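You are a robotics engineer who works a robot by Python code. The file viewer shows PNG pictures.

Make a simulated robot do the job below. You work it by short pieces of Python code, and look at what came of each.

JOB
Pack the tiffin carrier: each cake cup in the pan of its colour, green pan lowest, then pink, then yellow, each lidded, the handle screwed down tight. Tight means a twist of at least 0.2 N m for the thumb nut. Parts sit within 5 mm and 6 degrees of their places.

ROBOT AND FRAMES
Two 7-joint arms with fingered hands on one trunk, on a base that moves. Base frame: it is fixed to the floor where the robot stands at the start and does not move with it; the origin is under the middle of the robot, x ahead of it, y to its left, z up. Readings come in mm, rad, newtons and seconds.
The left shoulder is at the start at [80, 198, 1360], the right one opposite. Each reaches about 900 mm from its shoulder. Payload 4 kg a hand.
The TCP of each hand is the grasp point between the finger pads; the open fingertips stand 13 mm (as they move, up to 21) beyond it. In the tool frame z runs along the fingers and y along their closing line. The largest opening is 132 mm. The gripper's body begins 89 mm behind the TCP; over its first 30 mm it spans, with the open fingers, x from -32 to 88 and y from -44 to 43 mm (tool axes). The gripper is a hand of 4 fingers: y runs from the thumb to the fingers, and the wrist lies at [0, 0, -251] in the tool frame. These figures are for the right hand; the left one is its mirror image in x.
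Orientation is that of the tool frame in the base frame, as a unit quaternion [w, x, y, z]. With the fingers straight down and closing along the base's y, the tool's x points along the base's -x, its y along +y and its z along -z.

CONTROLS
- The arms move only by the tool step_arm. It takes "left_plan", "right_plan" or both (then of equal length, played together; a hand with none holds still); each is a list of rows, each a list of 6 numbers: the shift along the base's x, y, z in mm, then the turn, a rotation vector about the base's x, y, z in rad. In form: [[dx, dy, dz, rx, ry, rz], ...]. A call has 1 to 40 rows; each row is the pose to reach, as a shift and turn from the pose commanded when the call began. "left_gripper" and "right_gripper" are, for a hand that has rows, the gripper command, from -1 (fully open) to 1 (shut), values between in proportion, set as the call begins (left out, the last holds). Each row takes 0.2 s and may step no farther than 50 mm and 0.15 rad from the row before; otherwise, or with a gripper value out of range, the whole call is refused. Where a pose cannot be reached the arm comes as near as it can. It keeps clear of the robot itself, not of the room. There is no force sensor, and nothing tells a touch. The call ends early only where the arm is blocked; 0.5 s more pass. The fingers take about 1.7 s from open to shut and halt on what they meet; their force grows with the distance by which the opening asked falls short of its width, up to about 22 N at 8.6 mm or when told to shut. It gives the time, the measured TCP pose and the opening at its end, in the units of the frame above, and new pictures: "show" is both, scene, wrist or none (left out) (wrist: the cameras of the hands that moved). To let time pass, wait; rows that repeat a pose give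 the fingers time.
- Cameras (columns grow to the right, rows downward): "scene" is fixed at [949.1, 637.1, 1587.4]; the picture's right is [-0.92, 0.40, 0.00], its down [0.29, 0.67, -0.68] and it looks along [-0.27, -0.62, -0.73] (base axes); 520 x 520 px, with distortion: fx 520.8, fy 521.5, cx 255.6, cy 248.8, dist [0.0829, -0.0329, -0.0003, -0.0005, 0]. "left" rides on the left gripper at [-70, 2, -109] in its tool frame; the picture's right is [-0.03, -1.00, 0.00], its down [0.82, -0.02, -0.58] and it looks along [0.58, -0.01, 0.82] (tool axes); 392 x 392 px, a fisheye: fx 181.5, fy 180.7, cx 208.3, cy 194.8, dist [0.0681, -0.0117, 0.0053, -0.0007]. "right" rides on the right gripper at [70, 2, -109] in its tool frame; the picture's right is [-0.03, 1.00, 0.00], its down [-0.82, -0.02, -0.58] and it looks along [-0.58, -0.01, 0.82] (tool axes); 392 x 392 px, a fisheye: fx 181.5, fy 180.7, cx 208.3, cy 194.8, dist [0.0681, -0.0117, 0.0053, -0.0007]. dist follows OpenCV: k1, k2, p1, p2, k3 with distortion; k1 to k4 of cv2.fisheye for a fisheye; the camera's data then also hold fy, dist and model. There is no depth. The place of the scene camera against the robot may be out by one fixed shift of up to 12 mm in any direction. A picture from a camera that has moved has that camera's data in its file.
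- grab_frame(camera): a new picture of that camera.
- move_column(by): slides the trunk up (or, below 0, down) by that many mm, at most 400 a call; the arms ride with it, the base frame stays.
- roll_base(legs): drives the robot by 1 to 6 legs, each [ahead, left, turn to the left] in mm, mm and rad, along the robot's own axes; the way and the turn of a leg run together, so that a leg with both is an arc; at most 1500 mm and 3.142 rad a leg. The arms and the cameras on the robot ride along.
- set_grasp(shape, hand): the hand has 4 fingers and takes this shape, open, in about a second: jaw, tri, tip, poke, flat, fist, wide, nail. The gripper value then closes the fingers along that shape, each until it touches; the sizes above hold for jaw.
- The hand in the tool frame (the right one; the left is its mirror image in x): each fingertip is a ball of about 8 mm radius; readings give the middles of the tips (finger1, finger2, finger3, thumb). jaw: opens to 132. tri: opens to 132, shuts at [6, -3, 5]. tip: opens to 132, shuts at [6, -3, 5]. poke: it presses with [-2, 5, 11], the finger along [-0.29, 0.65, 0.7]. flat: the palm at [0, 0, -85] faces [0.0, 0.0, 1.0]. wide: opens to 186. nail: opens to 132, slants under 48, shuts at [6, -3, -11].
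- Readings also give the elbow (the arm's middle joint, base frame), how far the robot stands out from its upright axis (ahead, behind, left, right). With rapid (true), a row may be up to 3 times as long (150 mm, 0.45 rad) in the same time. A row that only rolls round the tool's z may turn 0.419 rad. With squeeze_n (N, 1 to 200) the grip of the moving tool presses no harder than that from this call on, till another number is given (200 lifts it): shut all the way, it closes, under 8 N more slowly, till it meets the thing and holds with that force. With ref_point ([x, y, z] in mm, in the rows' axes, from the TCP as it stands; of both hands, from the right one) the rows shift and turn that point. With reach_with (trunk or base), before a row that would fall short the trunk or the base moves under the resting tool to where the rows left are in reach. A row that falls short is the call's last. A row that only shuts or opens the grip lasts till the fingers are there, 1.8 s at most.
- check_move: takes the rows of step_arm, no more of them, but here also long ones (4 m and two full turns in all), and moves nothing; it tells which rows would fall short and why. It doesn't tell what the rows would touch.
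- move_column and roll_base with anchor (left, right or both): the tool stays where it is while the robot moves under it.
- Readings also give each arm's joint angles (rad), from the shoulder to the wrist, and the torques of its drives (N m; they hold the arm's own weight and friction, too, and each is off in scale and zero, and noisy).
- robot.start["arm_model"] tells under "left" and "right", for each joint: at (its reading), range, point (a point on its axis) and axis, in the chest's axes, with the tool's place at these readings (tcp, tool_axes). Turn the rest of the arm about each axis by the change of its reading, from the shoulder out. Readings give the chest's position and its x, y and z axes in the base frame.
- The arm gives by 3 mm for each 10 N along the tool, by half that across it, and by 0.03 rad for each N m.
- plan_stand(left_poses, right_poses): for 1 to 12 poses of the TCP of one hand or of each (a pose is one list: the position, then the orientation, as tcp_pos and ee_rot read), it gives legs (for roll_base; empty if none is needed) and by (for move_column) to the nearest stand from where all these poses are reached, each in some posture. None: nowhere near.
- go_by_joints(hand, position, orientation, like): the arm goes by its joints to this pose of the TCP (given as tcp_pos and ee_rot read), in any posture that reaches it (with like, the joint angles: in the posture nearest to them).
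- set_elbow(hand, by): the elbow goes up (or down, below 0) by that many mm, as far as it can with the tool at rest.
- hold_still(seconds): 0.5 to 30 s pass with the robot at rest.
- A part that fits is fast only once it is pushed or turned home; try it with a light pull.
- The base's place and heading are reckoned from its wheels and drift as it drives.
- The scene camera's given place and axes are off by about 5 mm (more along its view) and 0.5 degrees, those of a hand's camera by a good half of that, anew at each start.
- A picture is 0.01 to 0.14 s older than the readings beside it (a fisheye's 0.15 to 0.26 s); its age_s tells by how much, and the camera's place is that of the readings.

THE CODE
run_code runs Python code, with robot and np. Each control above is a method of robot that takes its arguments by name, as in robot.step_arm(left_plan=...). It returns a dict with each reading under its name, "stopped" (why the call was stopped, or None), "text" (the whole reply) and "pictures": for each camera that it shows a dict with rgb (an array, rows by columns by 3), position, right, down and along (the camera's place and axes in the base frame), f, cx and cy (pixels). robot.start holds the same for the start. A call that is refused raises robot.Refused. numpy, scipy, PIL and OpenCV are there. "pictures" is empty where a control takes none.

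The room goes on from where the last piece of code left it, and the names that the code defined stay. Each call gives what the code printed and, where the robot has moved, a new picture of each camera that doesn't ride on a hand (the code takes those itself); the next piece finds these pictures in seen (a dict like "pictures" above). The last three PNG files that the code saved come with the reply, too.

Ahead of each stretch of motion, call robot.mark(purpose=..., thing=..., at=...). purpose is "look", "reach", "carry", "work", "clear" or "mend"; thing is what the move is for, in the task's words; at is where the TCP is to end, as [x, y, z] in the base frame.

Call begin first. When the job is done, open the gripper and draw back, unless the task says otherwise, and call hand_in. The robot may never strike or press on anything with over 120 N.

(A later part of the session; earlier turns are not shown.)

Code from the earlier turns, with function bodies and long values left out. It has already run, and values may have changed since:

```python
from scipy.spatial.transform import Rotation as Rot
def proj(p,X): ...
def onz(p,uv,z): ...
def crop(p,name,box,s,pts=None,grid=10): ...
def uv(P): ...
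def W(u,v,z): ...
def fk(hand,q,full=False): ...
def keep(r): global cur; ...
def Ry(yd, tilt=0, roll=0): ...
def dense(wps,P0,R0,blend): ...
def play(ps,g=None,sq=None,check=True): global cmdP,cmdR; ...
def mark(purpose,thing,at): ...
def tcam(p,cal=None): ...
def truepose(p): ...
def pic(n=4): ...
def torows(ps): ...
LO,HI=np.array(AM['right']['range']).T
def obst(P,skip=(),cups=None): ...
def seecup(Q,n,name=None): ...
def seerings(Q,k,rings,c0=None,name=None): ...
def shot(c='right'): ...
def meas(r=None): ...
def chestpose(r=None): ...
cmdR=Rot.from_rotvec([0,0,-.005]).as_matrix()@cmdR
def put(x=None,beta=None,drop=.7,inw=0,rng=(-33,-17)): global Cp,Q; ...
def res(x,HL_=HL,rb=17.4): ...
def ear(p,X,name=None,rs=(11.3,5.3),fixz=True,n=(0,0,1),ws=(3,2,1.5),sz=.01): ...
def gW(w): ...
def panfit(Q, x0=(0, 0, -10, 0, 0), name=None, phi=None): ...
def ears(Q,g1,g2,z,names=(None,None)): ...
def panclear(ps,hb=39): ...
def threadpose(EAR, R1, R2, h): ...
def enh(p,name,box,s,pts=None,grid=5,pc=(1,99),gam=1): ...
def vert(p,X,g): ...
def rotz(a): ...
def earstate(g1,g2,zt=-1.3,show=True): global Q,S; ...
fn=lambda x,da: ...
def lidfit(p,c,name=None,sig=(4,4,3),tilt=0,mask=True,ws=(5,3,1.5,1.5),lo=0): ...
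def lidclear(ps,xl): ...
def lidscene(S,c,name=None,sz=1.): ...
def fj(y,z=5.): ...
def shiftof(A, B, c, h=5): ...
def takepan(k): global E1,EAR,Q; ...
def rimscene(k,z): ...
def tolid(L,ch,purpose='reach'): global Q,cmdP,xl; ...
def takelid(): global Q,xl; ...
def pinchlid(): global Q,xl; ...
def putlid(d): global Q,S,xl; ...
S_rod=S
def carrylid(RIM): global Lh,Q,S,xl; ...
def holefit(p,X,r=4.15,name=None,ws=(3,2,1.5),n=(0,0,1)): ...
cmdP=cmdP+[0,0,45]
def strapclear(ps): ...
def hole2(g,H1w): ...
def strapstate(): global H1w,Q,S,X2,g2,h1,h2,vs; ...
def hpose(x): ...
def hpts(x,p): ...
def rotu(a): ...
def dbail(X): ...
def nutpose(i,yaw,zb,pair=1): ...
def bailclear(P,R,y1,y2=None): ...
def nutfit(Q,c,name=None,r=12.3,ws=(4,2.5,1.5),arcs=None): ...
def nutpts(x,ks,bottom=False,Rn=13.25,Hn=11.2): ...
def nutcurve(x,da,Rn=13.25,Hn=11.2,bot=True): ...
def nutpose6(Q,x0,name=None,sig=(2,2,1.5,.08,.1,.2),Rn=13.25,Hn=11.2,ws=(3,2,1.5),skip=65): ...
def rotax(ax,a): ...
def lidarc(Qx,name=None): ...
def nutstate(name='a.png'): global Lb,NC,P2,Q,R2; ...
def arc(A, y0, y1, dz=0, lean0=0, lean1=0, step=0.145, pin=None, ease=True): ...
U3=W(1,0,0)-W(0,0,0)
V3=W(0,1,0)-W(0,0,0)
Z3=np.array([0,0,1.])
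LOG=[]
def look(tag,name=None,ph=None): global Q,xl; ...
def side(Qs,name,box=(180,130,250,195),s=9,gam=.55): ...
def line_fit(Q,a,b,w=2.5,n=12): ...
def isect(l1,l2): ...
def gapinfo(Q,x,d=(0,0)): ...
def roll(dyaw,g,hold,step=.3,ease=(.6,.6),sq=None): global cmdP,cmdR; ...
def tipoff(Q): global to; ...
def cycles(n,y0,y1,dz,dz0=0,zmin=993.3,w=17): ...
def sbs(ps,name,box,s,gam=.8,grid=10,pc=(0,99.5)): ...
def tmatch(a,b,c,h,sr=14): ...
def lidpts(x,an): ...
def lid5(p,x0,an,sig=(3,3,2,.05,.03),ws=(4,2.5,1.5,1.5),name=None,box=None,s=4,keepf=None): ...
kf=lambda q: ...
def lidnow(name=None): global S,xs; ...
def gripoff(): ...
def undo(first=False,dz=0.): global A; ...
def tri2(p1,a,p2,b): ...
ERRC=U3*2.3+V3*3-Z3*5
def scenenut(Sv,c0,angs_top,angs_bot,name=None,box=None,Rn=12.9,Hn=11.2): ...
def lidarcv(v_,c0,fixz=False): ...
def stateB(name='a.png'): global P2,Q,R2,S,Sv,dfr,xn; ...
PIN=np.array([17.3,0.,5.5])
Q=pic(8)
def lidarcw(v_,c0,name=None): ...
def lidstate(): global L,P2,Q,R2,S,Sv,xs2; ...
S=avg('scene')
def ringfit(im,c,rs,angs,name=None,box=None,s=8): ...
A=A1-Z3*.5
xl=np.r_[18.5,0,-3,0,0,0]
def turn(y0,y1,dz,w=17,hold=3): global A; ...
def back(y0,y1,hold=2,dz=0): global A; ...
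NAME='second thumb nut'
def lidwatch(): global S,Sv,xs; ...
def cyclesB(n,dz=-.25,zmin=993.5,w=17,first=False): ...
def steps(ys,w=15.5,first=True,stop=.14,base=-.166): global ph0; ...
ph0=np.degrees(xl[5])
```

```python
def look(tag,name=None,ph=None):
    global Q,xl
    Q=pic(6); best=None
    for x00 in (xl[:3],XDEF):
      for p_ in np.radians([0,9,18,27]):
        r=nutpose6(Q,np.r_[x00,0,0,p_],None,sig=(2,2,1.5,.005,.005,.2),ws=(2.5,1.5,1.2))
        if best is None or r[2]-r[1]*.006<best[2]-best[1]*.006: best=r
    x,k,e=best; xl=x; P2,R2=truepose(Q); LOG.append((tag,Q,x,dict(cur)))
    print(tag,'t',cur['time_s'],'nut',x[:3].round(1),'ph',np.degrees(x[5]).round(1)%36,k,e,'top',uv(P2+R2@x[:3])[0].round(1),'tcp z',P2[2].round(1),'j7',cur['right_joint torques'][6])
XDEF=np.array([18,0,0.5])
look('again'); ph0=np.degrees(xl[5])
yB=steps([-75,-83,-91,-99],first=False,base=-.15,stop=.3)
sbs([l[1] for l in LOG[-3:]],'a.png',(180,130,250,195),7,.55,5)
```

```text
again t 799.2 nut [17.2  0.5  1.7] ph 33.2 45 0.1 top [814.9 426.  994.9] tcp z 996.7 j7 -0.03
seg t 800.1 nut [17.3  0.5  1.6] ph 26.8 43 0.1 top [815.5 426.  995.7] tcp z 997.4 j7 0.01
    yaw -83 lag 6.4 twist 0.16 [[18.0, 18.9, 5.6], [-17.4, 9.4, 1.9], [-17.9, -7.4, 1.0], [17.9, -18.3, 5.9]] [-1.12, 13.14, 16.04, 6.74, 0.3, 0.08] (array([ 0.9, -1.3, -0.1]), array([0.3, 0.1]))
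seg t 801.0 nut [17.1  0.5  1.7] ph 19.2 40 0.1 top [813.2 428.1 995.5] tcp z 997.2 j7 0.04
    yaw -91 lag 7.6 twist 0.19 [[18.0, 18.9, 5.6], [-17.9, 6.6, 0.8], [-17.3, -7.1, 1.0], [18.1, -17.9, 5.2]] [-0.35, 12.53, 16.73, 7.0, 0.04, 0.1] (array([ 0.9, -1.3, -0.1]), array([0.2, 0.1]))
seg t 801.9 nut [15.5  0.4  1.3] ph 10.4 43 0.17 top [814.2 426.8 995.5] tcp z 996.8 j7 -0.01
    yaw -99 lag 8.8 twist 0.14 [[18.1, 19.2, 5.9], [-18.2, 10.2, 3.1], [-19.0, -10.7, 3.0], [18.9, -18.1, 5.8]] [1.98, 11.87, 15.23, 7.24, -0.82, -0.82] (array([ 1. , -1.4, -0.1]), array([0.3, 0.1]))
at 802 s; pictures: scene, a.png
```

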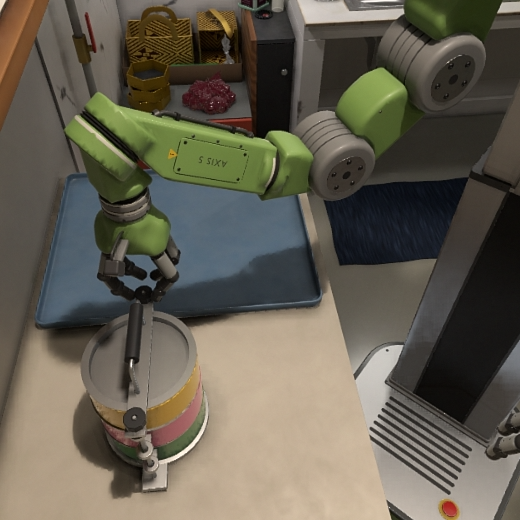

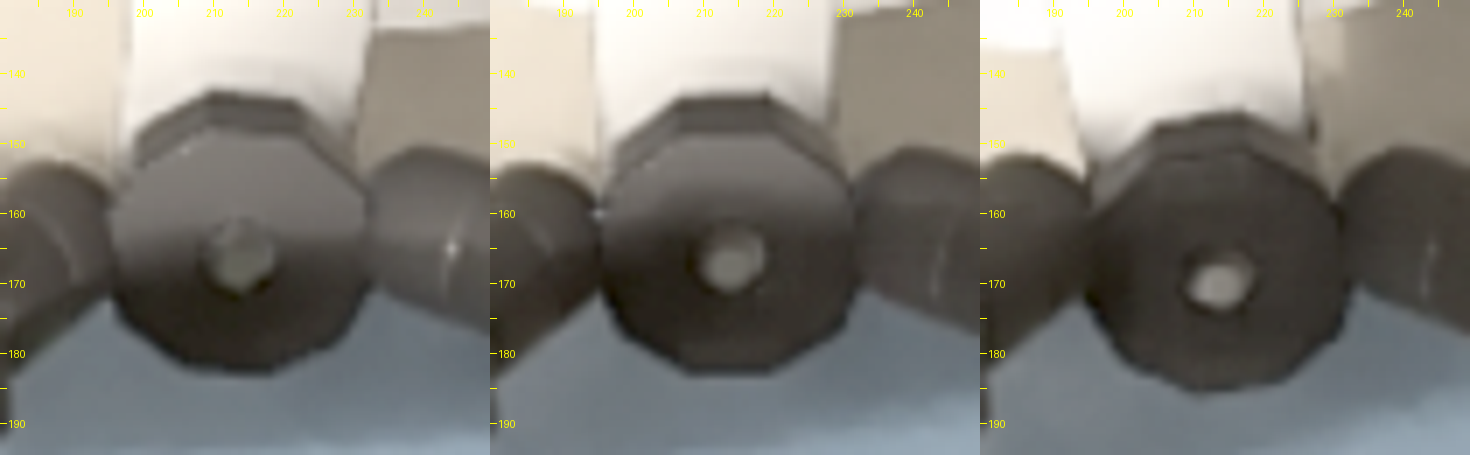

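```python
back(-99,-50); look('B open')
play([(cmdP,cmdR)]*5,1.0,200); look('B grip'); print(cur['right_fingertips'],cur['right_joint torques'],cur['right_gripper_width'])
ph0=np.degrees(xl[5]); crop(Q['rgb'],'b.png',(100,100,330,330),4)
sbs([l[1] for l in LOG[-2:]],'a.png',(180,130,250,195),7,.55,5)
```

```text
B open t 805.0 nut [18.4 -0.2 -0.5] ph 20.1 31 0.08 top [814. 427. 996.] tcp z 995.5 j7 -0.1
B grip t 806.9 nut [18.7 -1.  -1.1] ph 19.4 43 0.23 top [812.9 427.2 996.2] tcp z 995.1 j7 -0.12
[[18.5, 16.7, 3.5], [-18.0, 4.6, 4.2], [-18.2, -5.2, 4.5], [19.0, -19.2, 4.4]] [0.07, 13.09, 17.67, 7.74, -0.35, -0.33, -0.12] 15.3
at 807 s; pictures: scene, b.png, a.png
```

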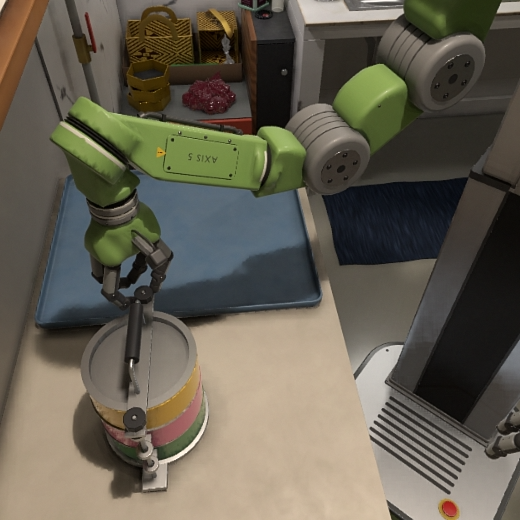

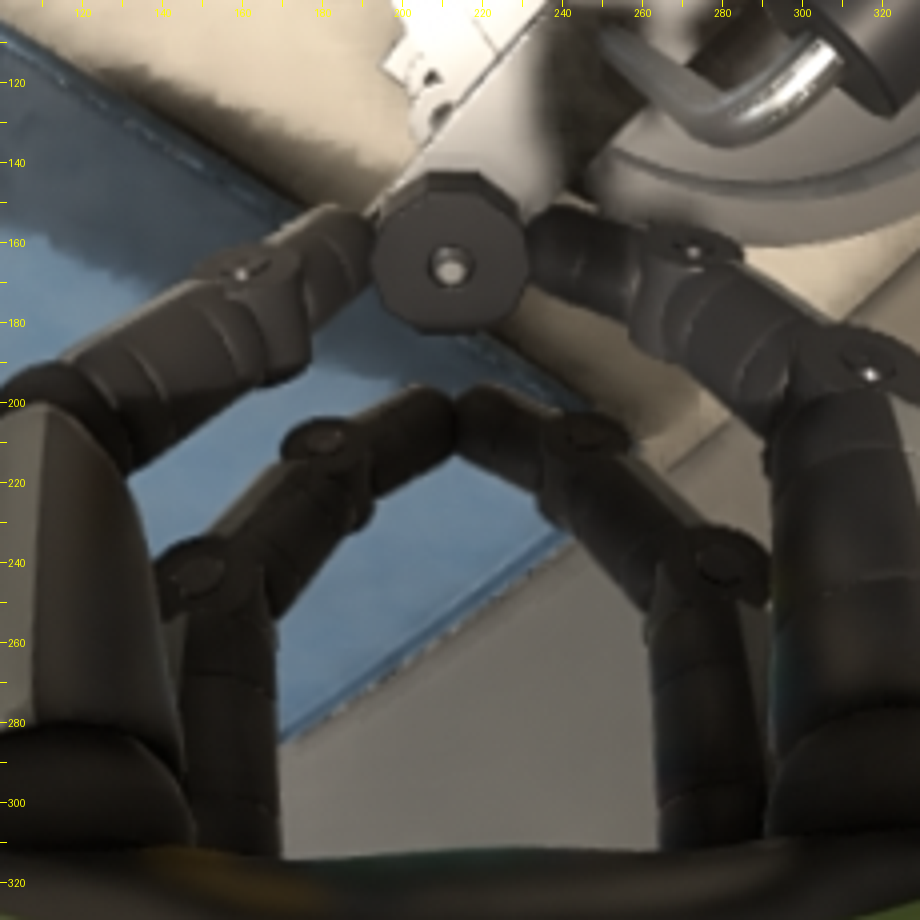

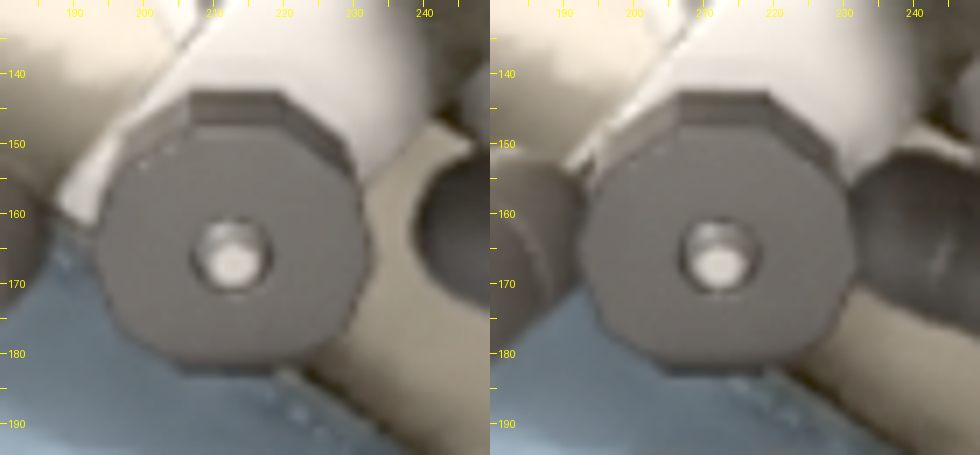

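```python
def steps(ys,stop=.42,base=-.15):
    global ph0
    for i in range(len(ys)-1):
        ps=arc(A,ys[i],ys[i+1]); mark('work',NAME+' (tighten)',ps[-1][0]); play(ps); look('seg')
        ph=np.degrees(xl[5]); print('    yaw',ys[i+1],'lag',round((ph0-ph+6)%36-6,1),'twist',round(cur['right_joint torques'][6]-base,2),cur['right_fingertips'],cur['right_joint torques'][:6],lidwatch()); ph0=ph
        if cur['right_joint torques'][6]-base>stop: return ys[i+1]
    return ys[-1]
yB=steps([-50,-65,-80,-95])
sbs([l[1] for l in LOG[-3:]],'a.png',(180,130,250,195),7,.55,5)
```

```text
seg t 808.0 nut [17.4 -2.7 -1. ] ph 6.7 15 0.09 top [812.5 428.2 996.9] tcp z 996.0 j7 -0.1
    yaw -65 lag 12.6 twist 0.05 [[17.6, 17.6, 5.2], [-18.0, 4.6, 4.2], [-18.2, -5.2, 4.5], [18.7, -16.3, 4.1]] [1.41, 13.38, 17.32, 7.49, -0.67, -0.55] (array([ 0.9, -1.3, -0.1]), array([0.3, 0.1]))
seg t 809.8 nut [17.   0.3  1.1] ph 29.2 42 0.08 top [815.4 427.8 995. ] tcp z 996.1 j7 0.0
    yaw -80 lag 13.6 twist 0.15 [[17.6, 17.6, 5.2], [-18.0, 4.6, 4.2], [-18.2, -5.2, 4.5], [17.9, -17.0, 3.7]] [-2.12, 12.76, 17.67, 7.95, 0.64, 0.75] (array([ 0.9, -1.3, -0.1]), array([0.3, 0.2]))
seg t 810.9 nut [17.6  0.7  0.9] ph 22.4 29 0.23 top [813.8 432.5 995.3] tcp z 996.2 j7 -0.1
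    yaw -95 lag 6.8 twist 0.05 [[17.6, 17.6, 5.2], [-18.0, 4.6, 4.2], [-18.2, -5.2, 4.5], [19.0, -15.4, 3.1]] [2.84, 11.17, 14.51, 6.75, -1.03, -0.68] (array([ 1. , -1.5, -0.1]), array([0.4, 0.1]))
at 811 s; pictures: scene, a.png
```

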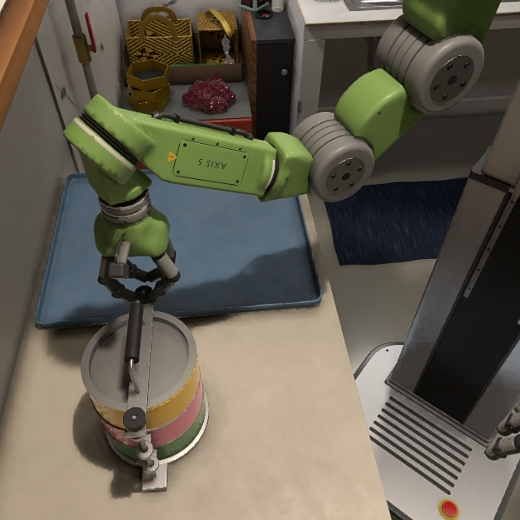

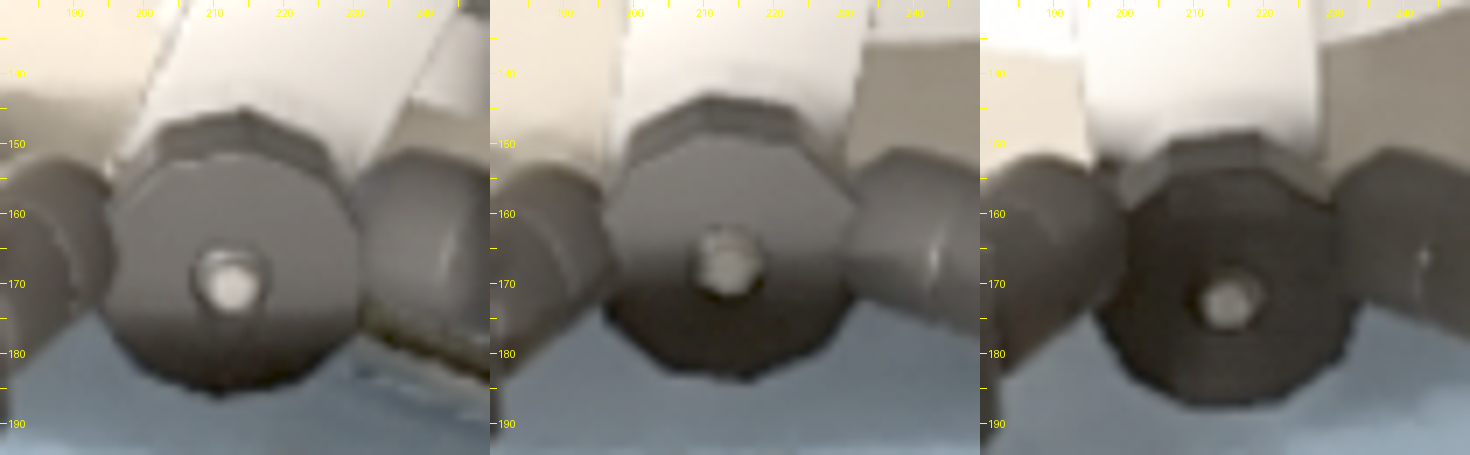

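```python
print(LO,HI)
def jac(q,pt):
    p,r=fk('right',q); X=p+r@pt; J=np.zeros((6,7))
    for i in range(7):
        d=np.array(q,float); d[i]+=1e-5; p1,r1=fk('right',d); J[:3,i]=r.T@((p1+r1@pt)-X)/1e-5/1000; J[3:,i]=r.T@Rot.from_matrix(r1@r.T).as_rotvec()/1e-5
    return J
BO=[l for l in LOG if l[0]=='B open']; tb=np.array([l[3]['right_joint torques'] for l in BO]); print('open mean',tb.mean(0).round(2),'sd',tb.std(0).round(2))
BS=[l for l in LOG if l[0]=='B shut']; ts=np.array([l[3]['right_joint torques'] for l in BS]); print('shut mean',ts[:15].mean(0).round(2),'sd',ts[:15].std(0).round(2))
sd=np.array([.3,.5,.6,.35,.1,.1,.035])
def wrench(st,base=None):
    q=np.array(st['right_joint angles']); t=np.clip((q[6]-1.2)/1.7,0,1); b=tb.mean(0)*(1-t)+ts[:15].mean(0)*t if base is None else base.copy()
    b[6]=-.15
    J=jac(q,np.array([18,0,5.]))[[0,1,2,5]]; w=np.linalg.lstsq(J.T/sd[:,None],(np.array(st['right_joint torques'])-b)/sd,rcond=None)[0]; return w
for l in LOG[-26:]:
    w=wrench(l[3]); print(l[0],l[3]['time_s'],'F',w[:3].round(1),'Mz',w[3].round(3),'j7',l[3]['right_joint torques'][6],'ph',(np.degrees(l[2][5])%36).round(0),l[2][:3].round(1),l[3]['right_gripper_width'],[t[1] for t in l[3]['right_fingertips']])
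```

```text
[-1.87 -1.15 -0.45  0.03 -2.86 -2.86 -3.  ] [1.87 2.16 1.66 2.57 2.86 2.86 3.  ]
open mean [-0.3  12.37 16.36  6.97  0.09 -0.06 -0.13] sd [0.33 0.37 0.29 0.23 0.06 0.06 0.04]
shut mean [-0.23 11.55 14.83  6.5   0.08 -0.05 -0.17] sd [0.52 0.64 0.78 0.41 0.15 0.17 0.03]
B open 743.1 F [0.  0.4 0.1] Mz 0.025 j7 -0.12 ph 24.0 [18.5  1.1  0.2] 32.8 [24.9, 24.5, -24.1, -24.6]
B shut 747.6 F [0.3 0.4 0.1] Mz 0.026 j7 -0.12 ph 2.0 [19.6  0.5 -1.5] 19.8 [19.1, 13.0, -13.1, -18.1]
B open 752.0 F [-0.2  0.8  0.2] Mz -0.007 j7 -0.14 ph 32.0 [18.1  0.1  0.9] 33.4 [25.1, 25.4, -24.7, -25.3]
B shut 756.3 F [3.1 0.9 2. ] Mz 0.033 j7 -0.1 ph 24.0 [18.7  0.3 -0.6] 18.8 [19.2, 13.0, -11.9, -17.8]
B open 760.6 F [-0.1  0.2  0. ] Mz -0.036 j7 -0.18 ph 11.0 [17.7 -0.3  1.8] 35.2 [24.9, 24.5, -25.1, -24.7]
B shut 765.1 F [ 0.   0.6 -0.5] Mz 0.092 j7 -0.05 ph 30.0 [20.1  0.2 -0.2] 18.6 [18.6, 7.8, -8.8, -18.6]
B open 769.8 F [-0.2  0.3  0.1] Mz 0.043 j7 -0.1 ph 19.0 [18.3 -0.3  0.5] 34.3 [24.3, 24.1, -25.3, -26.3]
B shut 774.3 F [-3.  -0.  -2.4] Mz 0.025 j7 -0.13 ph 4.0 [18.8 -0.1 -0.2] 19.9 [17.6, 12.0, -10.7, -19.0]
B open 778.7 F [-0.3  0.1 -0.2] Mz -0.039 j7 -0.19 ph 32.0 [17.6  0.1  0.8] 32.9 [24.9, 24.4, -25.0, -25.3]
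B shut 783.2 F [-0.  -0.4  0. ] Mz 0.149 j7 -0.01 ph 35.0 [19.5  0.6  0.2] 17.7 [19.1, 10.1, -9.6, -18.2]
B open 787.6 F [-0.4  0.7  0.6] Mz 0.055 j7 -0.08 ph 25.0 [17.8  1.3  1.6] 34.7 [25.9, 25.1, -25.2, -25.4]
seg 790.5 F [-0.  -0.3 -0.5] Mz 0.194 j7 0.04 ph 16.0 [18.6 -0.2  1.6] 17.5 [19.0, 7.2, -7.3, -18.1]
seg 791.9 F [ 2.   1.8 -0.5] Mz 0.239 j7 0.12 ph 16.0 [18.6 -0.1  2.1] 18.7 [18.2, 5.8, -6.8, -18.1]
seg 793.3 F [-5.  -2.3 -1.2] Mz 0.19 j7 0.0 ph 5.0 [18.9  0.2  2.5] 18.7 [19.4, 6.3, -6.9, -18.1]
B open 796.2 F [ 0.2 -0.1 -0.1] Mz -0.051 j7 -0.2 ph 11.0 [20.   0.5  3.3] 35.1 [24.6, 24.8, -25.1, -25.5]
B grip 798.1 F [-1.  -2.1 -1.7] Mz -0.061 j7 -0.25 ph 11.0 [19.8  0.6  3.6] 18.4 [18.9, 5.9, -7.0, -18.0]
seg 799.2 F [ 1.3  1.7 -0.2] Mz 0.089 j7 -0.03 ph 34.0 [20.4  0.5  3.7] 18.5 [18.9, 9.4, -8.9, -17.3]
again 799.2 F [ 1.3  1.7 -0.2] Mz 0.089 j7 -0.03 ph 33.0 [17.2  0.5  1.7] 18.5 [18.9, 9.4, -8.9, -17.3]
seg 800.1 F [2.4 3.5 1.4] Mz 0.099 j7 0.01 ph 27.0 [17.3  0.5  1.6] 17.4 [18.9, 9.4, -7.4, -18.3]
seg 801.0 F [ 0.3  0.1 -1.6] Mz 0.188 j7 0.04 ph 19.0 [17.1  0.5  1.7] 18.0 [18.9, 6.6, -7.1, -17.9]
seg 801.9 F [-4.1  1.1 -1.4] Mz 0.116 j7 -0.01 ph 10.0 [15.5  0.4  1.3] 16.6 [19.2, 10.2, -10.7, -18.1]
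B open 805.0 F [-0.3  1.7  1. ] Mz 0.022 j7 -0.1 ph 20.0 [18.4 -0.2 -0.5] 34.5 [25.4, 23.3, -24.6, -24.4]
B grip 806.9 F [-1.5 -0.7 -3. ] Mz 0.041 j7 -0.12 ph 19.0 [18.7 -1.  -1.1] 15.3 [16.7, 4.6, -5.2, -19.2]
seg 808.0 F [-3.3 -1.7 -3.9] Mz 0.082 j7 -0.1 ph 7.0 [17.4 -2.7 -1. ] 14.1 [17.6, 4.6, -5.2, -16.3]
seg 809.8 F [ 2.8 -1.5 -4.1] Mz 0.173 j7 0.0 ph 29.0 [17.   0.3  1.1] 14.2 [17.6, 4.6, -5.2, -17.0]
seg 810.9 F [-7.7 -3.8 -3.8] Mz 0.123 j7 -0.1 ph 22.0 [17.6  0.7  0.9] 14.3 [17.6, 4.6, -5.2, -15.4]
at 811 s; pictures: none, as the robot has not moved
```

```python
back(-95,-76,dz=.8); look('B open'); print(xl[:3].round(1))
print(cur['right_fingertips'])
sbs([LOG[-1][1]],'a.png',(180,130,250,195),9,.55,5)
```

```text
B open t 814.0 nut [17.9  0.6  2.8] ph 31.5 44 0.11 top [815.5 427.1 993.8] tcp z 996.6 j7 -0.1
[17.9  0.6  2.8]
[[18.2, 26.4, 4.9], [-18.4, 25.4, 5.6], [-16.9, -25.0, 4.7], [17.9, -25.0, 4.8]]
at 814 s; pictures: scene, a.png
```

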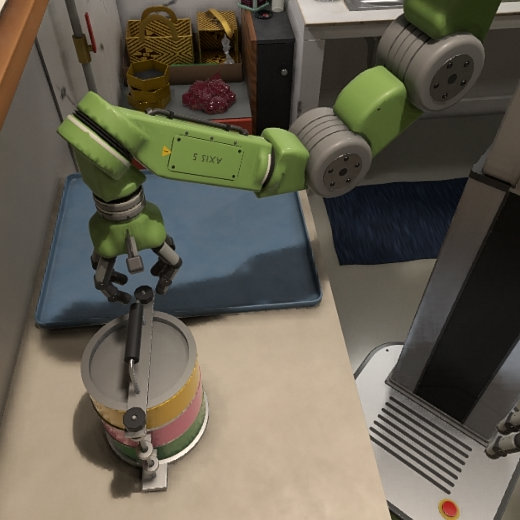

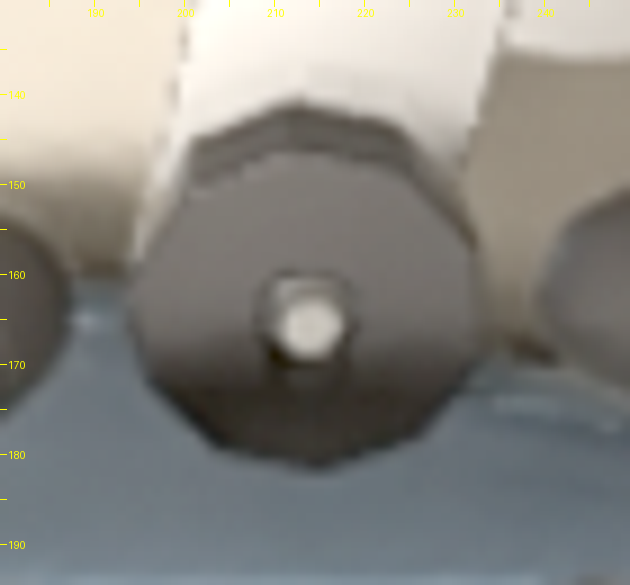

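```python
ps=[(cmdP,cmdR)]*5+arc(A,-76,-91,ease=False); mark('work',NAME+' (tighten)',ps[-1][0])
play(ps,gW(15.5)); look('seg'); print(wrench(cur).round(2),cur['right_fingertips'])
for i in range(2):
    keep(robot.hold_still(seconds=.5)); print(cur['time_s'],wrench(cur).round(2),cur['right_joint torques'][6])
look('seg'); sbs([l[1] for l in LOG[-3:]],'a.png',(180,130,250,195),7,.55,5)
```

```text
seg t 816.3 nut [18.1  0.1  2.4] ph 17.2 39 0.1 top [813.8 426.2 996.3] tcp z 998.8 j7 0.0
[ 0.1  -0.36 -0.82  0.16] [[18.0, 17.6, 6.2], [-17.9, 6.7, 1.8], [-17.7, -6.1, 2.0], [18.4, -17.8, 4.7]]
816.8 [-0.79 -1.5  -1.31  0.15] -0.03
817.3 [-0.13  0.19 -0.18  0.16] 0.02
seg t 817.3 nut [17.9  0.2  2.6] ph 18.3 39 0.08 top [813.9 426.1 996.2] tcp z 998.8 j7 0.02
at 817 s; pictures: scene, a.png
```

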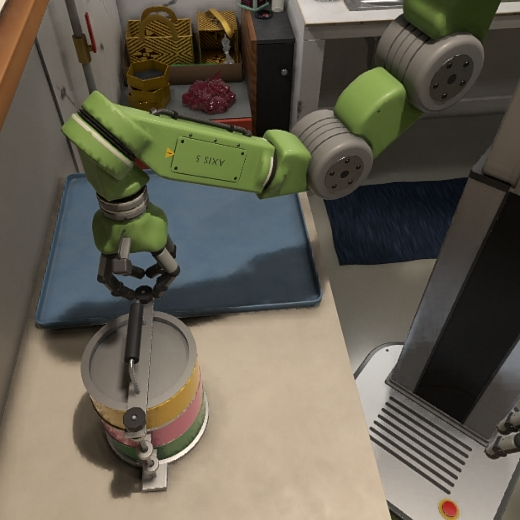

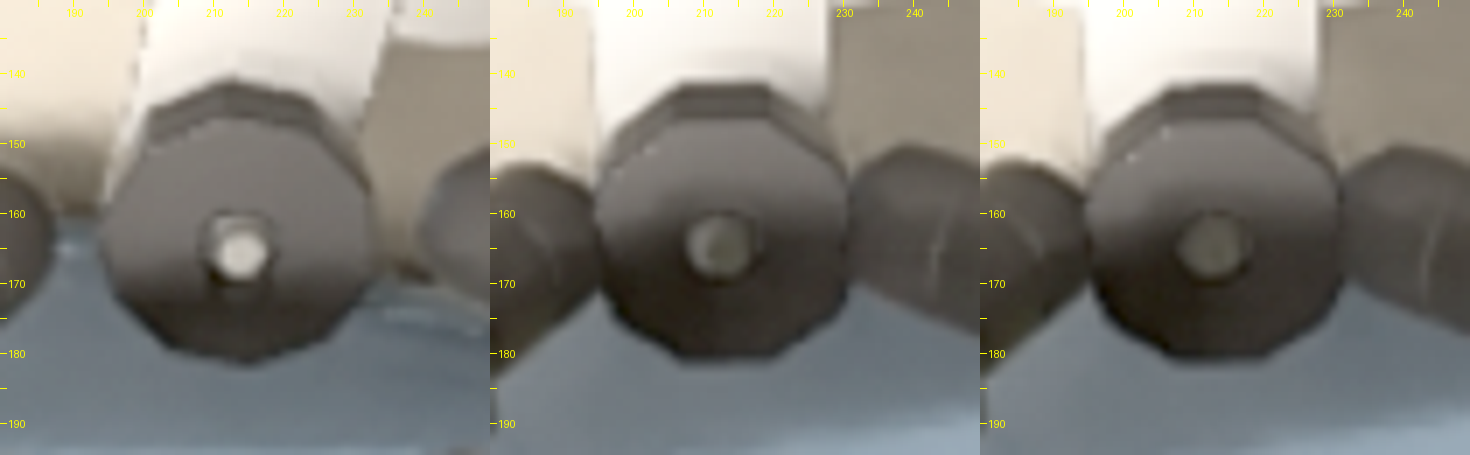

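```python
Ax=W(816.2,427.9,0)
for y in (-45,-50,-55,-60,-70,-90,-110,-120,-125,-130):
    R=Ry(y); P=Ax+Z3*996.5; print(y,bailclear(P,R,25,25),bailclear(P,R,20,20),bailclear(P,R,6,6))
print(uv(A),PIN)
```

```text
-45 -0.9 -1.0 -1.8
-50 1.6 1.4 0.6
-55 3.9 3.7 2.8
-60 6.3 5.7 4.9
-70 11.5 9.6 8.4
-90 22.2 18.7 11.9
-110 12.0 9.9 8.7
-120 6.7 6.0 5.3
-125 4.3 4.0 3.1
-130 2.0 1.8 1.0
[[813.16 424.34 996.15]] [17.3  0.   5.5]
at 817 s; pictures: none, as the robot has not moved
```

```python
A17=A.copy(); A=A+V3*.6-Z3*.6; PIN=np.array([0,0,5.5])
R0=cmdR; P0=cmdP.copy(); Pc=A-R0@PIN
ps=[(P0,R0)]*2+[(P0+(Pc-P0)*t,R0) for t in (.35,.8)]+arc(A,-91,-64,ease=False)+[arc(A,-91,-64)[-1]]
mark('work',NAME+' (regrip with four fingers)',ps[-1][0]); play(ps,gW(34))
xl=np.r_[0,0,1,0,0,0.]; XDEF=np.array([0,0,0.]); look('B4 open'); print(cur['right_fingertips'],wrench(cur).round(2))
def centre4(name='a.png',ztip=998.0):
    T=tcam(Q); P2,R2=truepose(Q); hp=proj(T,xl[None,:3])[0]; zt=P2[2]-(ztip-2.2); c=onz(T,hp,zt)[0]; print('nut at known height',c.round(1),'px',hp.round(1))
    enh(Q,name,(160,135,265,230),9,np.r_[proj(T,np.array(cur['right_fingertips'])),hp[None],proj(T,np.array([[c[0],c[1],5]]))],5,(0,99),.55); return c
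c=centre4()
```

```text
B4 open t 820.2 nut [ 0.5 -0.   1.1] ph 5.8 45 0.16 top [814.3 427.9 995.4] tcp z 996.5 j7 -0.18
[[17.3, 25.0, 5.3], [-17.7, 25.0, 5.4], [-17.7, -25.3, 4.8], [18.6, -25.4, 5.7]] [ 0.26  0.34  0.05 -0.03]
nut at known height [ 0.7 -0.   0.7] px [213.4 188.5]
at 820 s; pictures: scene, a.png
```

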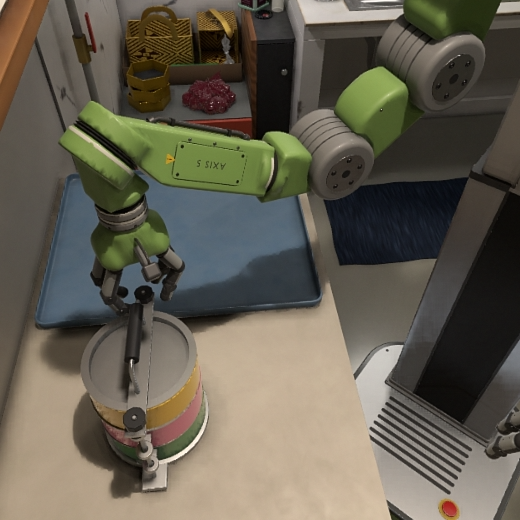

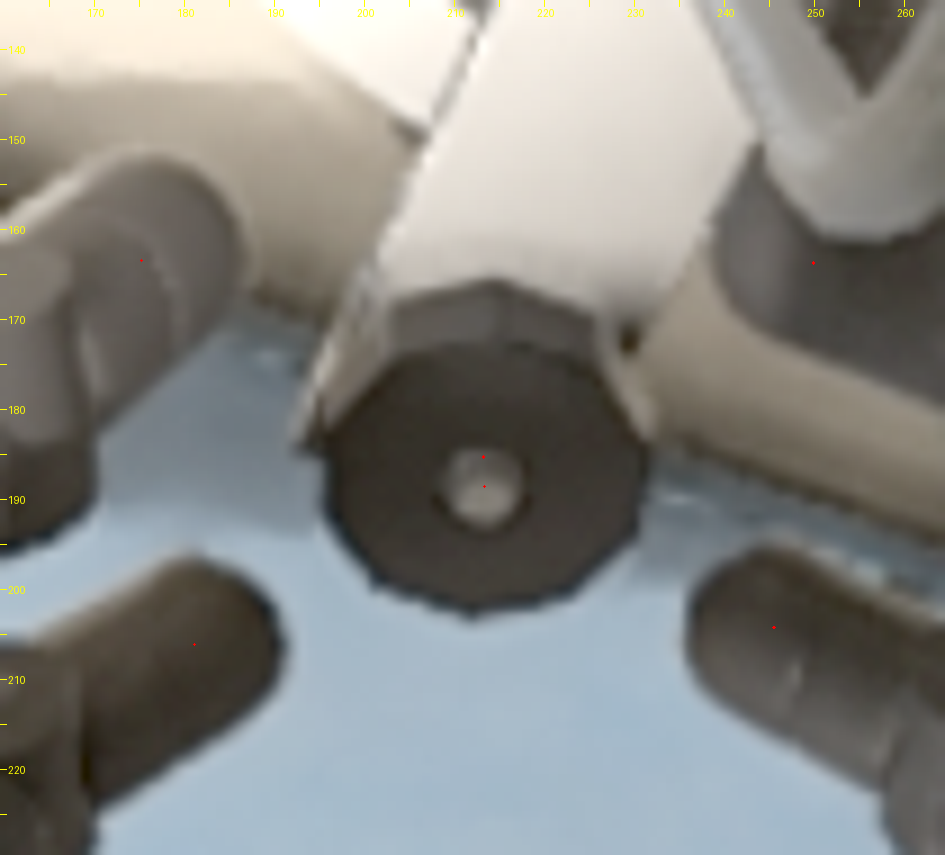

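```python
A=A-Z3*1.2+cmdR@np.array([.4,0,0]); P=A-cmdR@PIN
mark('work',NAME+' (tighten)',P); play([(P,cmdR)]*5,1.0); look('B4 grip'); print(cur['right_fingertips'],cur['right_gripper_width'],wrench(cur).round(2)); c=centre4()
```

```text
B4 grip t 821.6 nut [-0.5  0.6 -0.2] ph 8.7 35 0.24 top [814.2 427.6 994.8] tcp z 994.6 j7 -0.15
[[17.8, 8.8, 5.0], [-17.9, 11.4, 5.0], [-17.9, -11.9, 4.7], [18.7, -6.5, 5.1]] 0.9 [ 0.12  0.54  0.22 -0.01]
nut at known height [ 0.2  0.6 -1.2] px [214.3 190.6]
at 822 s; pictures: scene, a.png
```

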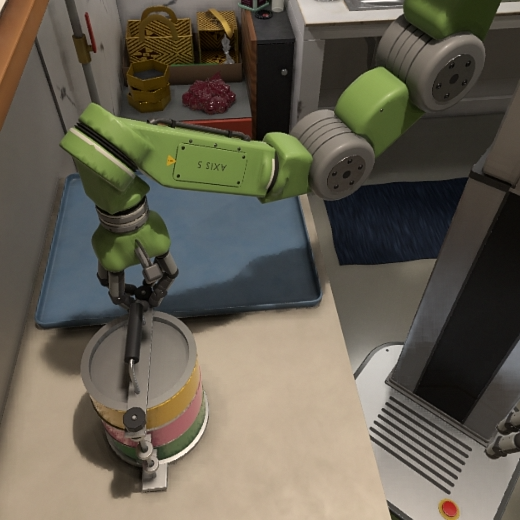

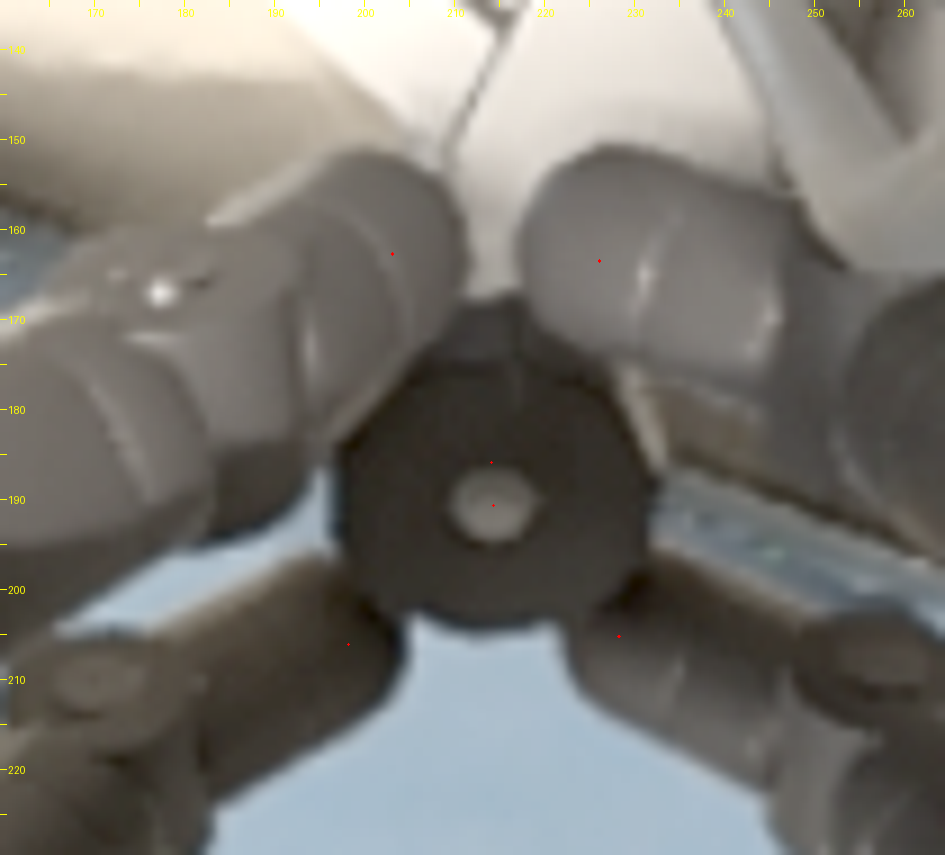

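```python
def wrench(st,pt=None):
    q=np.array(st['right_joint angles']); t=np.clip((q[6]-1.2)/1.7,0,1); b=tb.mean(0)*(1-t)+ts[:15].mean(0)*t; b[6]=-.15
    J=jac(q,np.array([PIN[0],0,5.]))[[0,1,2,5]]; return np.linalg.lstsq(J.T/sd[:,None],(np.array(st['right_joint torques'])-b)/sd,rcond=None)[0]
def seg(y0,y1,hold=0):
    global ph0
    ps=[(cmdP,cmdR)]*hold+arc(A,y0,y1); mark('work',NAME+' (tighten)',ps[-1][0]); play(ps); look('seg'); ph=np.degrees(xl[5])
    print('    yaw',y1,'lag',round((ph0-ph+6)%36-6,1),'wrench',wrench(cur).round(2),cur['right_fingertips'],cur['right_gripper_width'],lidwatch()); ph0=ph
ph0=5.8; seg(-64,-82,3); c=centre4()
```

```text
seg t 823.3 nut [ 0.5 -0.7 -0. ] ph 11.9 26 0.18 top [813.7 428.3 996. ] tcp z 996.0 j7 -0.05
    yaw -82 lag 29.9 wrench [ 1.76 -2.15 -2.42  0.1 ] [[18.2, 6.4, 4.0], [-17.1, 6.3, 4.4], [-18.5, -3.0, 1.7], [19.3, -3.8, 4.7]] 0.0 (array([ 1. , -1.5, -0.1]), array([0.4, 0.1]))
nut at known height [ 0.4 -0.7  0.2] px [212.4 189.4]
at 823 s; pictures: scene, a.png
```

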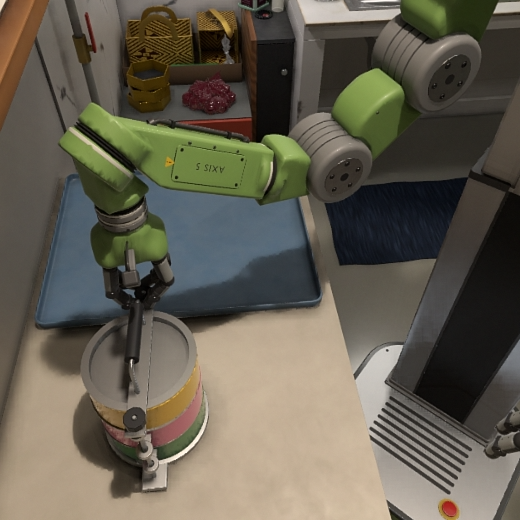

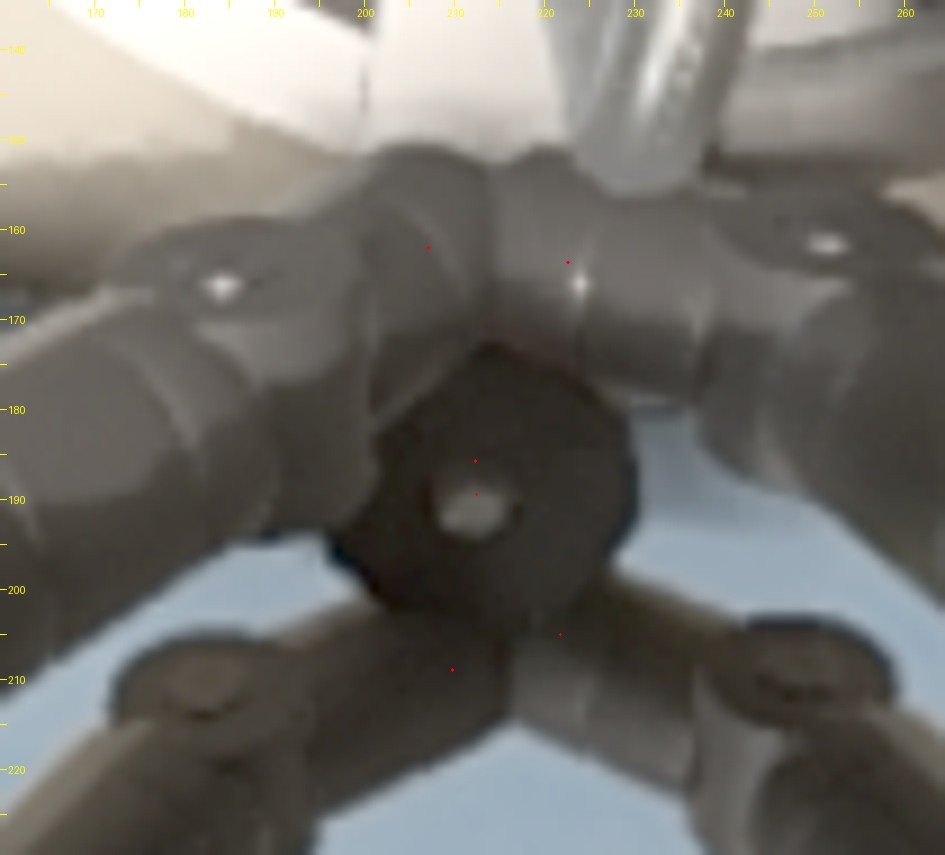

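```python
seg(-82,-94); c=centre4('b.png'); seg(-94,-106); c=centre4()
```

```text
seg t 824.3 nut [ 1.  -0.9 -0.6] ph 31.9 26 0.14 top [814.  427.9 996.5] tcp z 995.9 j7 -0.05
    yaw -94 lag 16.0 wrench [5.75 2.16 1.45 0.1 ] [[18.1, 4.6, 3.8], [-17.1, 6.3, 4.4], [-18.5, -3.0, 1.7], [18.6, -1.6, 3.3]] 0.0 (array([ 0.9, -1.5, -0.1]), array([0.4, 0.1]))
nut at known height [ 0.5 -0.9  0.1] px [212.1 189.3]
seg t 825.2 nut [-0.4  1.   0.8] ph 35.9 31 0.2 top [815.1 426.1 993.7] tcp z 994.5 j7 -0.09
    yaw -106 lag -4.0 wrench [5.44 1.06 1.34 0.06] [[18.1, 4.6, 3.8], [-17.8, 5.1, 3.7], [-18.0, -0.2, 0.5], [18.6, -1.6, 3.3]] 0.0 (array([ 1. , -1.5, -0. ]), array([0.3, 0.1]))
nut at known height [ 1.   0.9 -1.3] px [214.8 189.8]
at 825 s; pictures: scene, b.png, a.png
```

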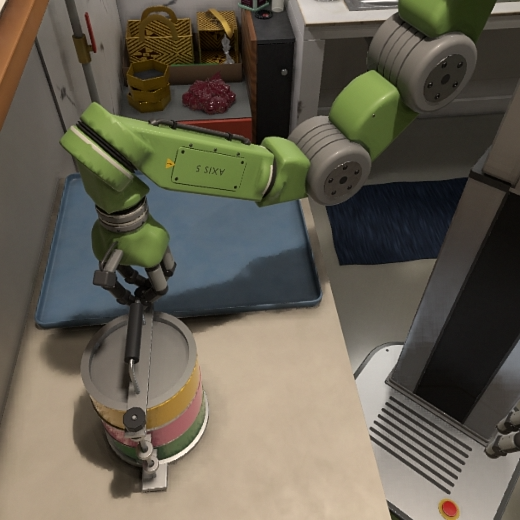

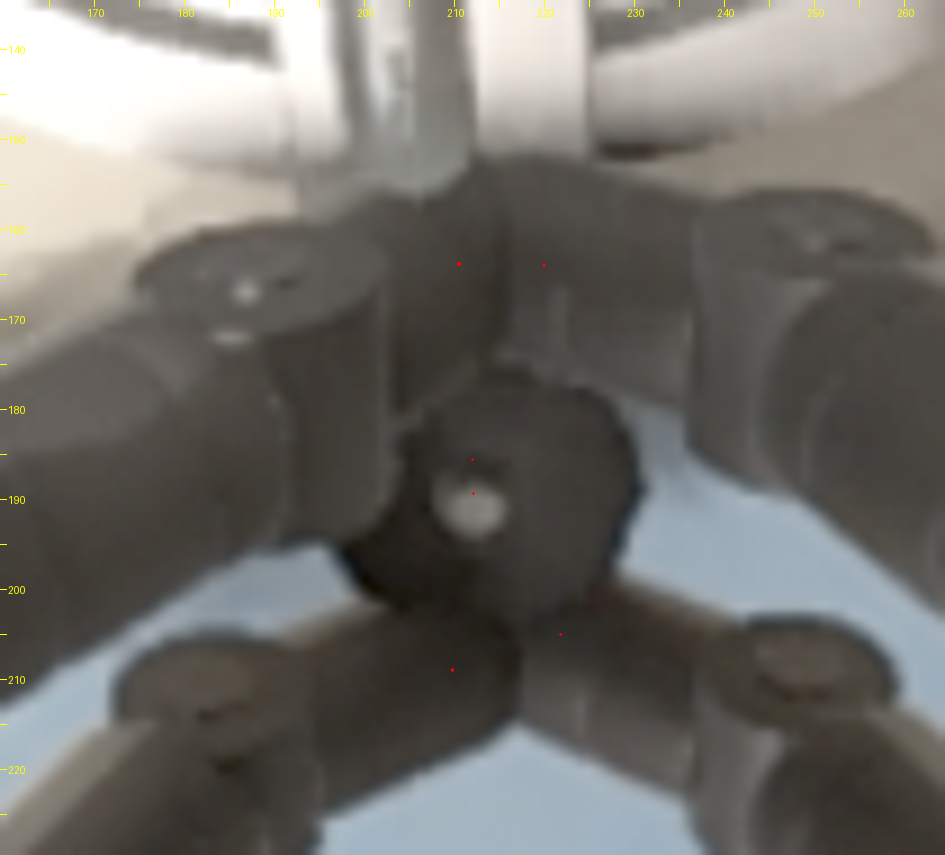

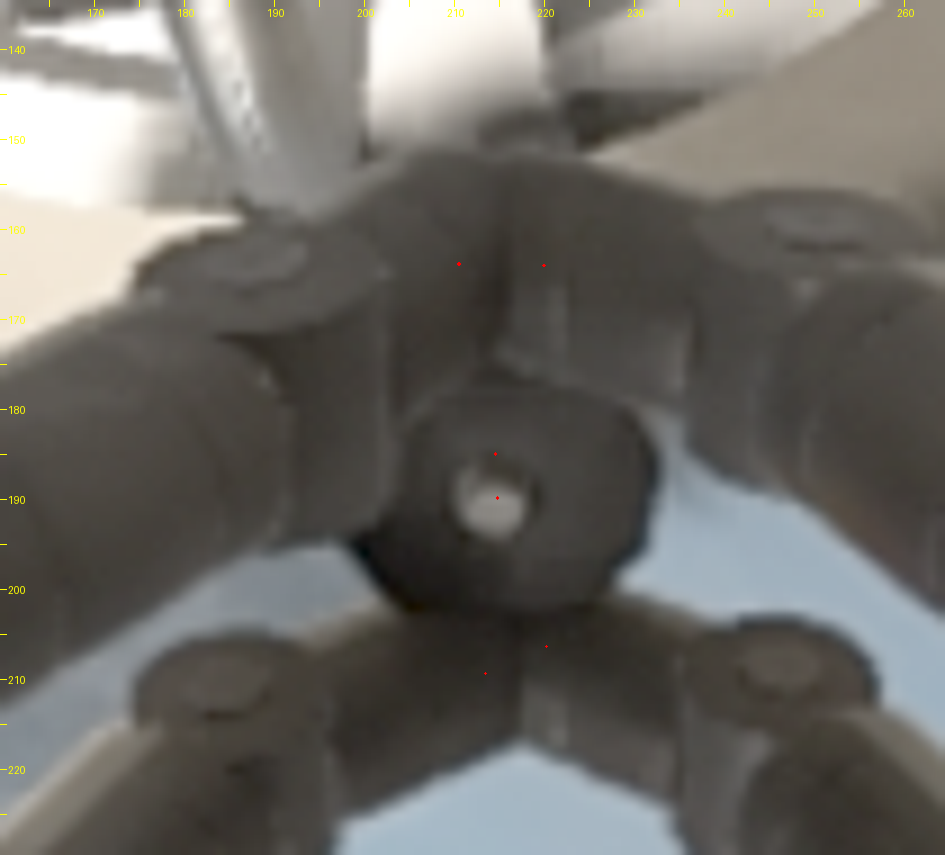

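```python
AB=A17.copy(); PINF=np.array([-18.,0,5.5]); AA=W(816.3,614.6,0)-U3*3.3-V3*3+Z3*995.0
R9=Ry(-90); u0,v0,z0=uv(cmdP)[0]; Pe=AA-Ry(-75)@PINF
wps=[(W(u0,v0,z0+22),R9,12),(W(uv(Pe)[0][0]+3,uv(Pe)[0][1],z0+22),R9,42),(Pe,Ry(-75),12)]
ps=[(cmdP,cmdR)]*2+dense(wps,cmdP,cmdR,.8)+arc(AA,-75,-35,pin=PINF,ease=False); ps+=[ps[-1]]
print(len(ps),robot.check_move(right_plan=torows(ps))['text'][:300])
print([bailclear(P+ERRC,R,28,28) for P,R in ps]); print([tuple(uv(P+ERRC)[0].round(0)) for P,R in ps])
for y in (-100,-110,-120): print(y,robot.check_move(right_plan=torows(ps[:-6]+arc(AA,-75,y,pin=PINF)))['text'][:150].replace('\n',' '))
```

```text
18 every row is in reach
right fingertips at the last pose, as now bent (base frame): [[947.0, 371.0, 993.0], [970.0, 343.0, 994.0], [965.0, 339.0, 996.0], [942.0, 368.0, 993.0]]
Traceback (most recent call last):
  File "code279", line 6, in <module>
    print([bailclear(P+ERRC,R,28,28) for P,R in ps]); print([tuple(uv(P+ERRC)[0].round(0)) for P,R in ps])
           ~~~~~~~~~^^^^^^^^^^^^^^^^
  File "code197", line 10, in bailclear
    def bailclear(P,R,y1,y2=None): H,r=handpts(y1,y2); return round(float((dbail((H@R.T+P)@M_.T)-r).min()),1)
                                                                           ~~~~~^^^^^^^^^^^^^^^^
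  File "code197", line 6, in dbail
    d=[seg(X,(u,v+s*53,979),(u,v+s*53,1029))-3 for s in(1,-1)]+[seg(X,(u,v+s*53,1029),(u,v+s*47,1035.5))-3.5 for s in(1,-1)]+[seg(X,(u,v-48,1035.5),(u,v+48,1035.5))-3]
       ~~~^^^^^^^^^^^^^^^^^^^^^^^^^^^^^^^^^^
  File "code277", line 6, in seg
    ps=[(cmdP,cmdR)]*hold+arc(A,y0,y1); mark('work',NAME+' (tighten)',ps[-1][0]); play(ps); look('seg'); ph=np.degrees(xl[5])
       ~~~~~~~~~~~~~^~~~~
TypeError: can't multiply sequence by non-int of type 'tuple'
at 825 s; pictures: scene
```

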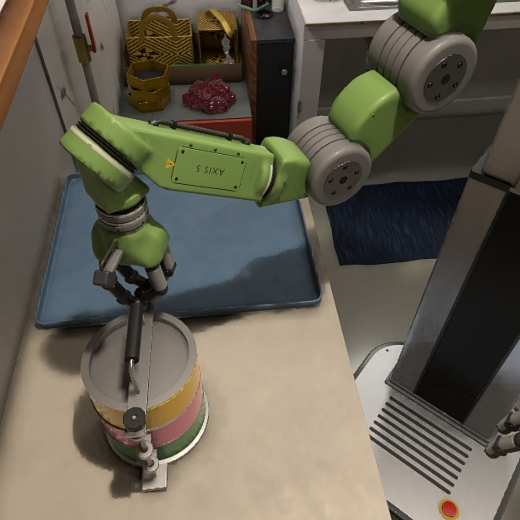

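```python
tseg=seg
def seg(X,a,b):
    a=np.array(a,float); b=np.array(b,float); t=np.clip((X-a)@(b-a)/((b-a)@(b-a)),0,1); return np.linalg.norm(X-a-t[:,None]*(b-a),axis=1)
print([bailclear(P+ERRC,R,28,28) for P,R in ps]); print([[float(a) for a in uv(P+ERRC)[0].round(0)] for P,R in ps])
for y in (-100,-110,-120): print(y,robot.check_move(right_plan=torows(ps[:-6]+arc(AA,-75,y,pin=PINF)))['text'][:150].replace('\n',' '))
```

```text
[16.5, 16.5, 19.1, 23.3, 15.7, 15.3, 18.7, 17.2, 18.5, 37.5, 34.7, 32.6, 29.0, 25.3, 21.4, 17.5, 13.0, 13.0]
[[815.0, 428.0, 995.0], [815.0, 428.0, 995.0], [815.0, 428.0, 1001.0], [815.0, 428.0, 1011.0], [815.0, 448.0, 1017.0], [815.0, 487.0, 1017.0], [814.0, 528.0, 1017.0], [814.0, 568.0, 1017.0], [814.0, 607.0, 1017.0], [813.0, 632.0, 1013.0], [812.0, 632.0, 1002.0], [811.0, 632.0, 996.0], [808.0, 631.0, 996.0], [806.0, 630.0, 996.0], [804.0, 629.0, 996.0], [802.0, 627.0, 996.0], [801.0, 625.0, 996.0], [801.0, 625.0, 996.0]]
-100 right hand would fall short: row 17 (row 17: joint 7 at its end (1 is at the shoulder); short by 2.0 mm and 0.087 rad; another posture of the arm reac
-110 right hand would fall short: row 16, 17, 18 (row 16: joint 7 at its end (1 is at the shoulder); short by 2.0 mm and 0.105 rad; another posture of the 
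-120 right hand would fall short: row 16, 17, 18, 19 (row 16: joint 7 at its end (1 is at the shoulder); short by 3.0 mm and 0.122 rad; another posture of
at 825 s; pictures: scene
```

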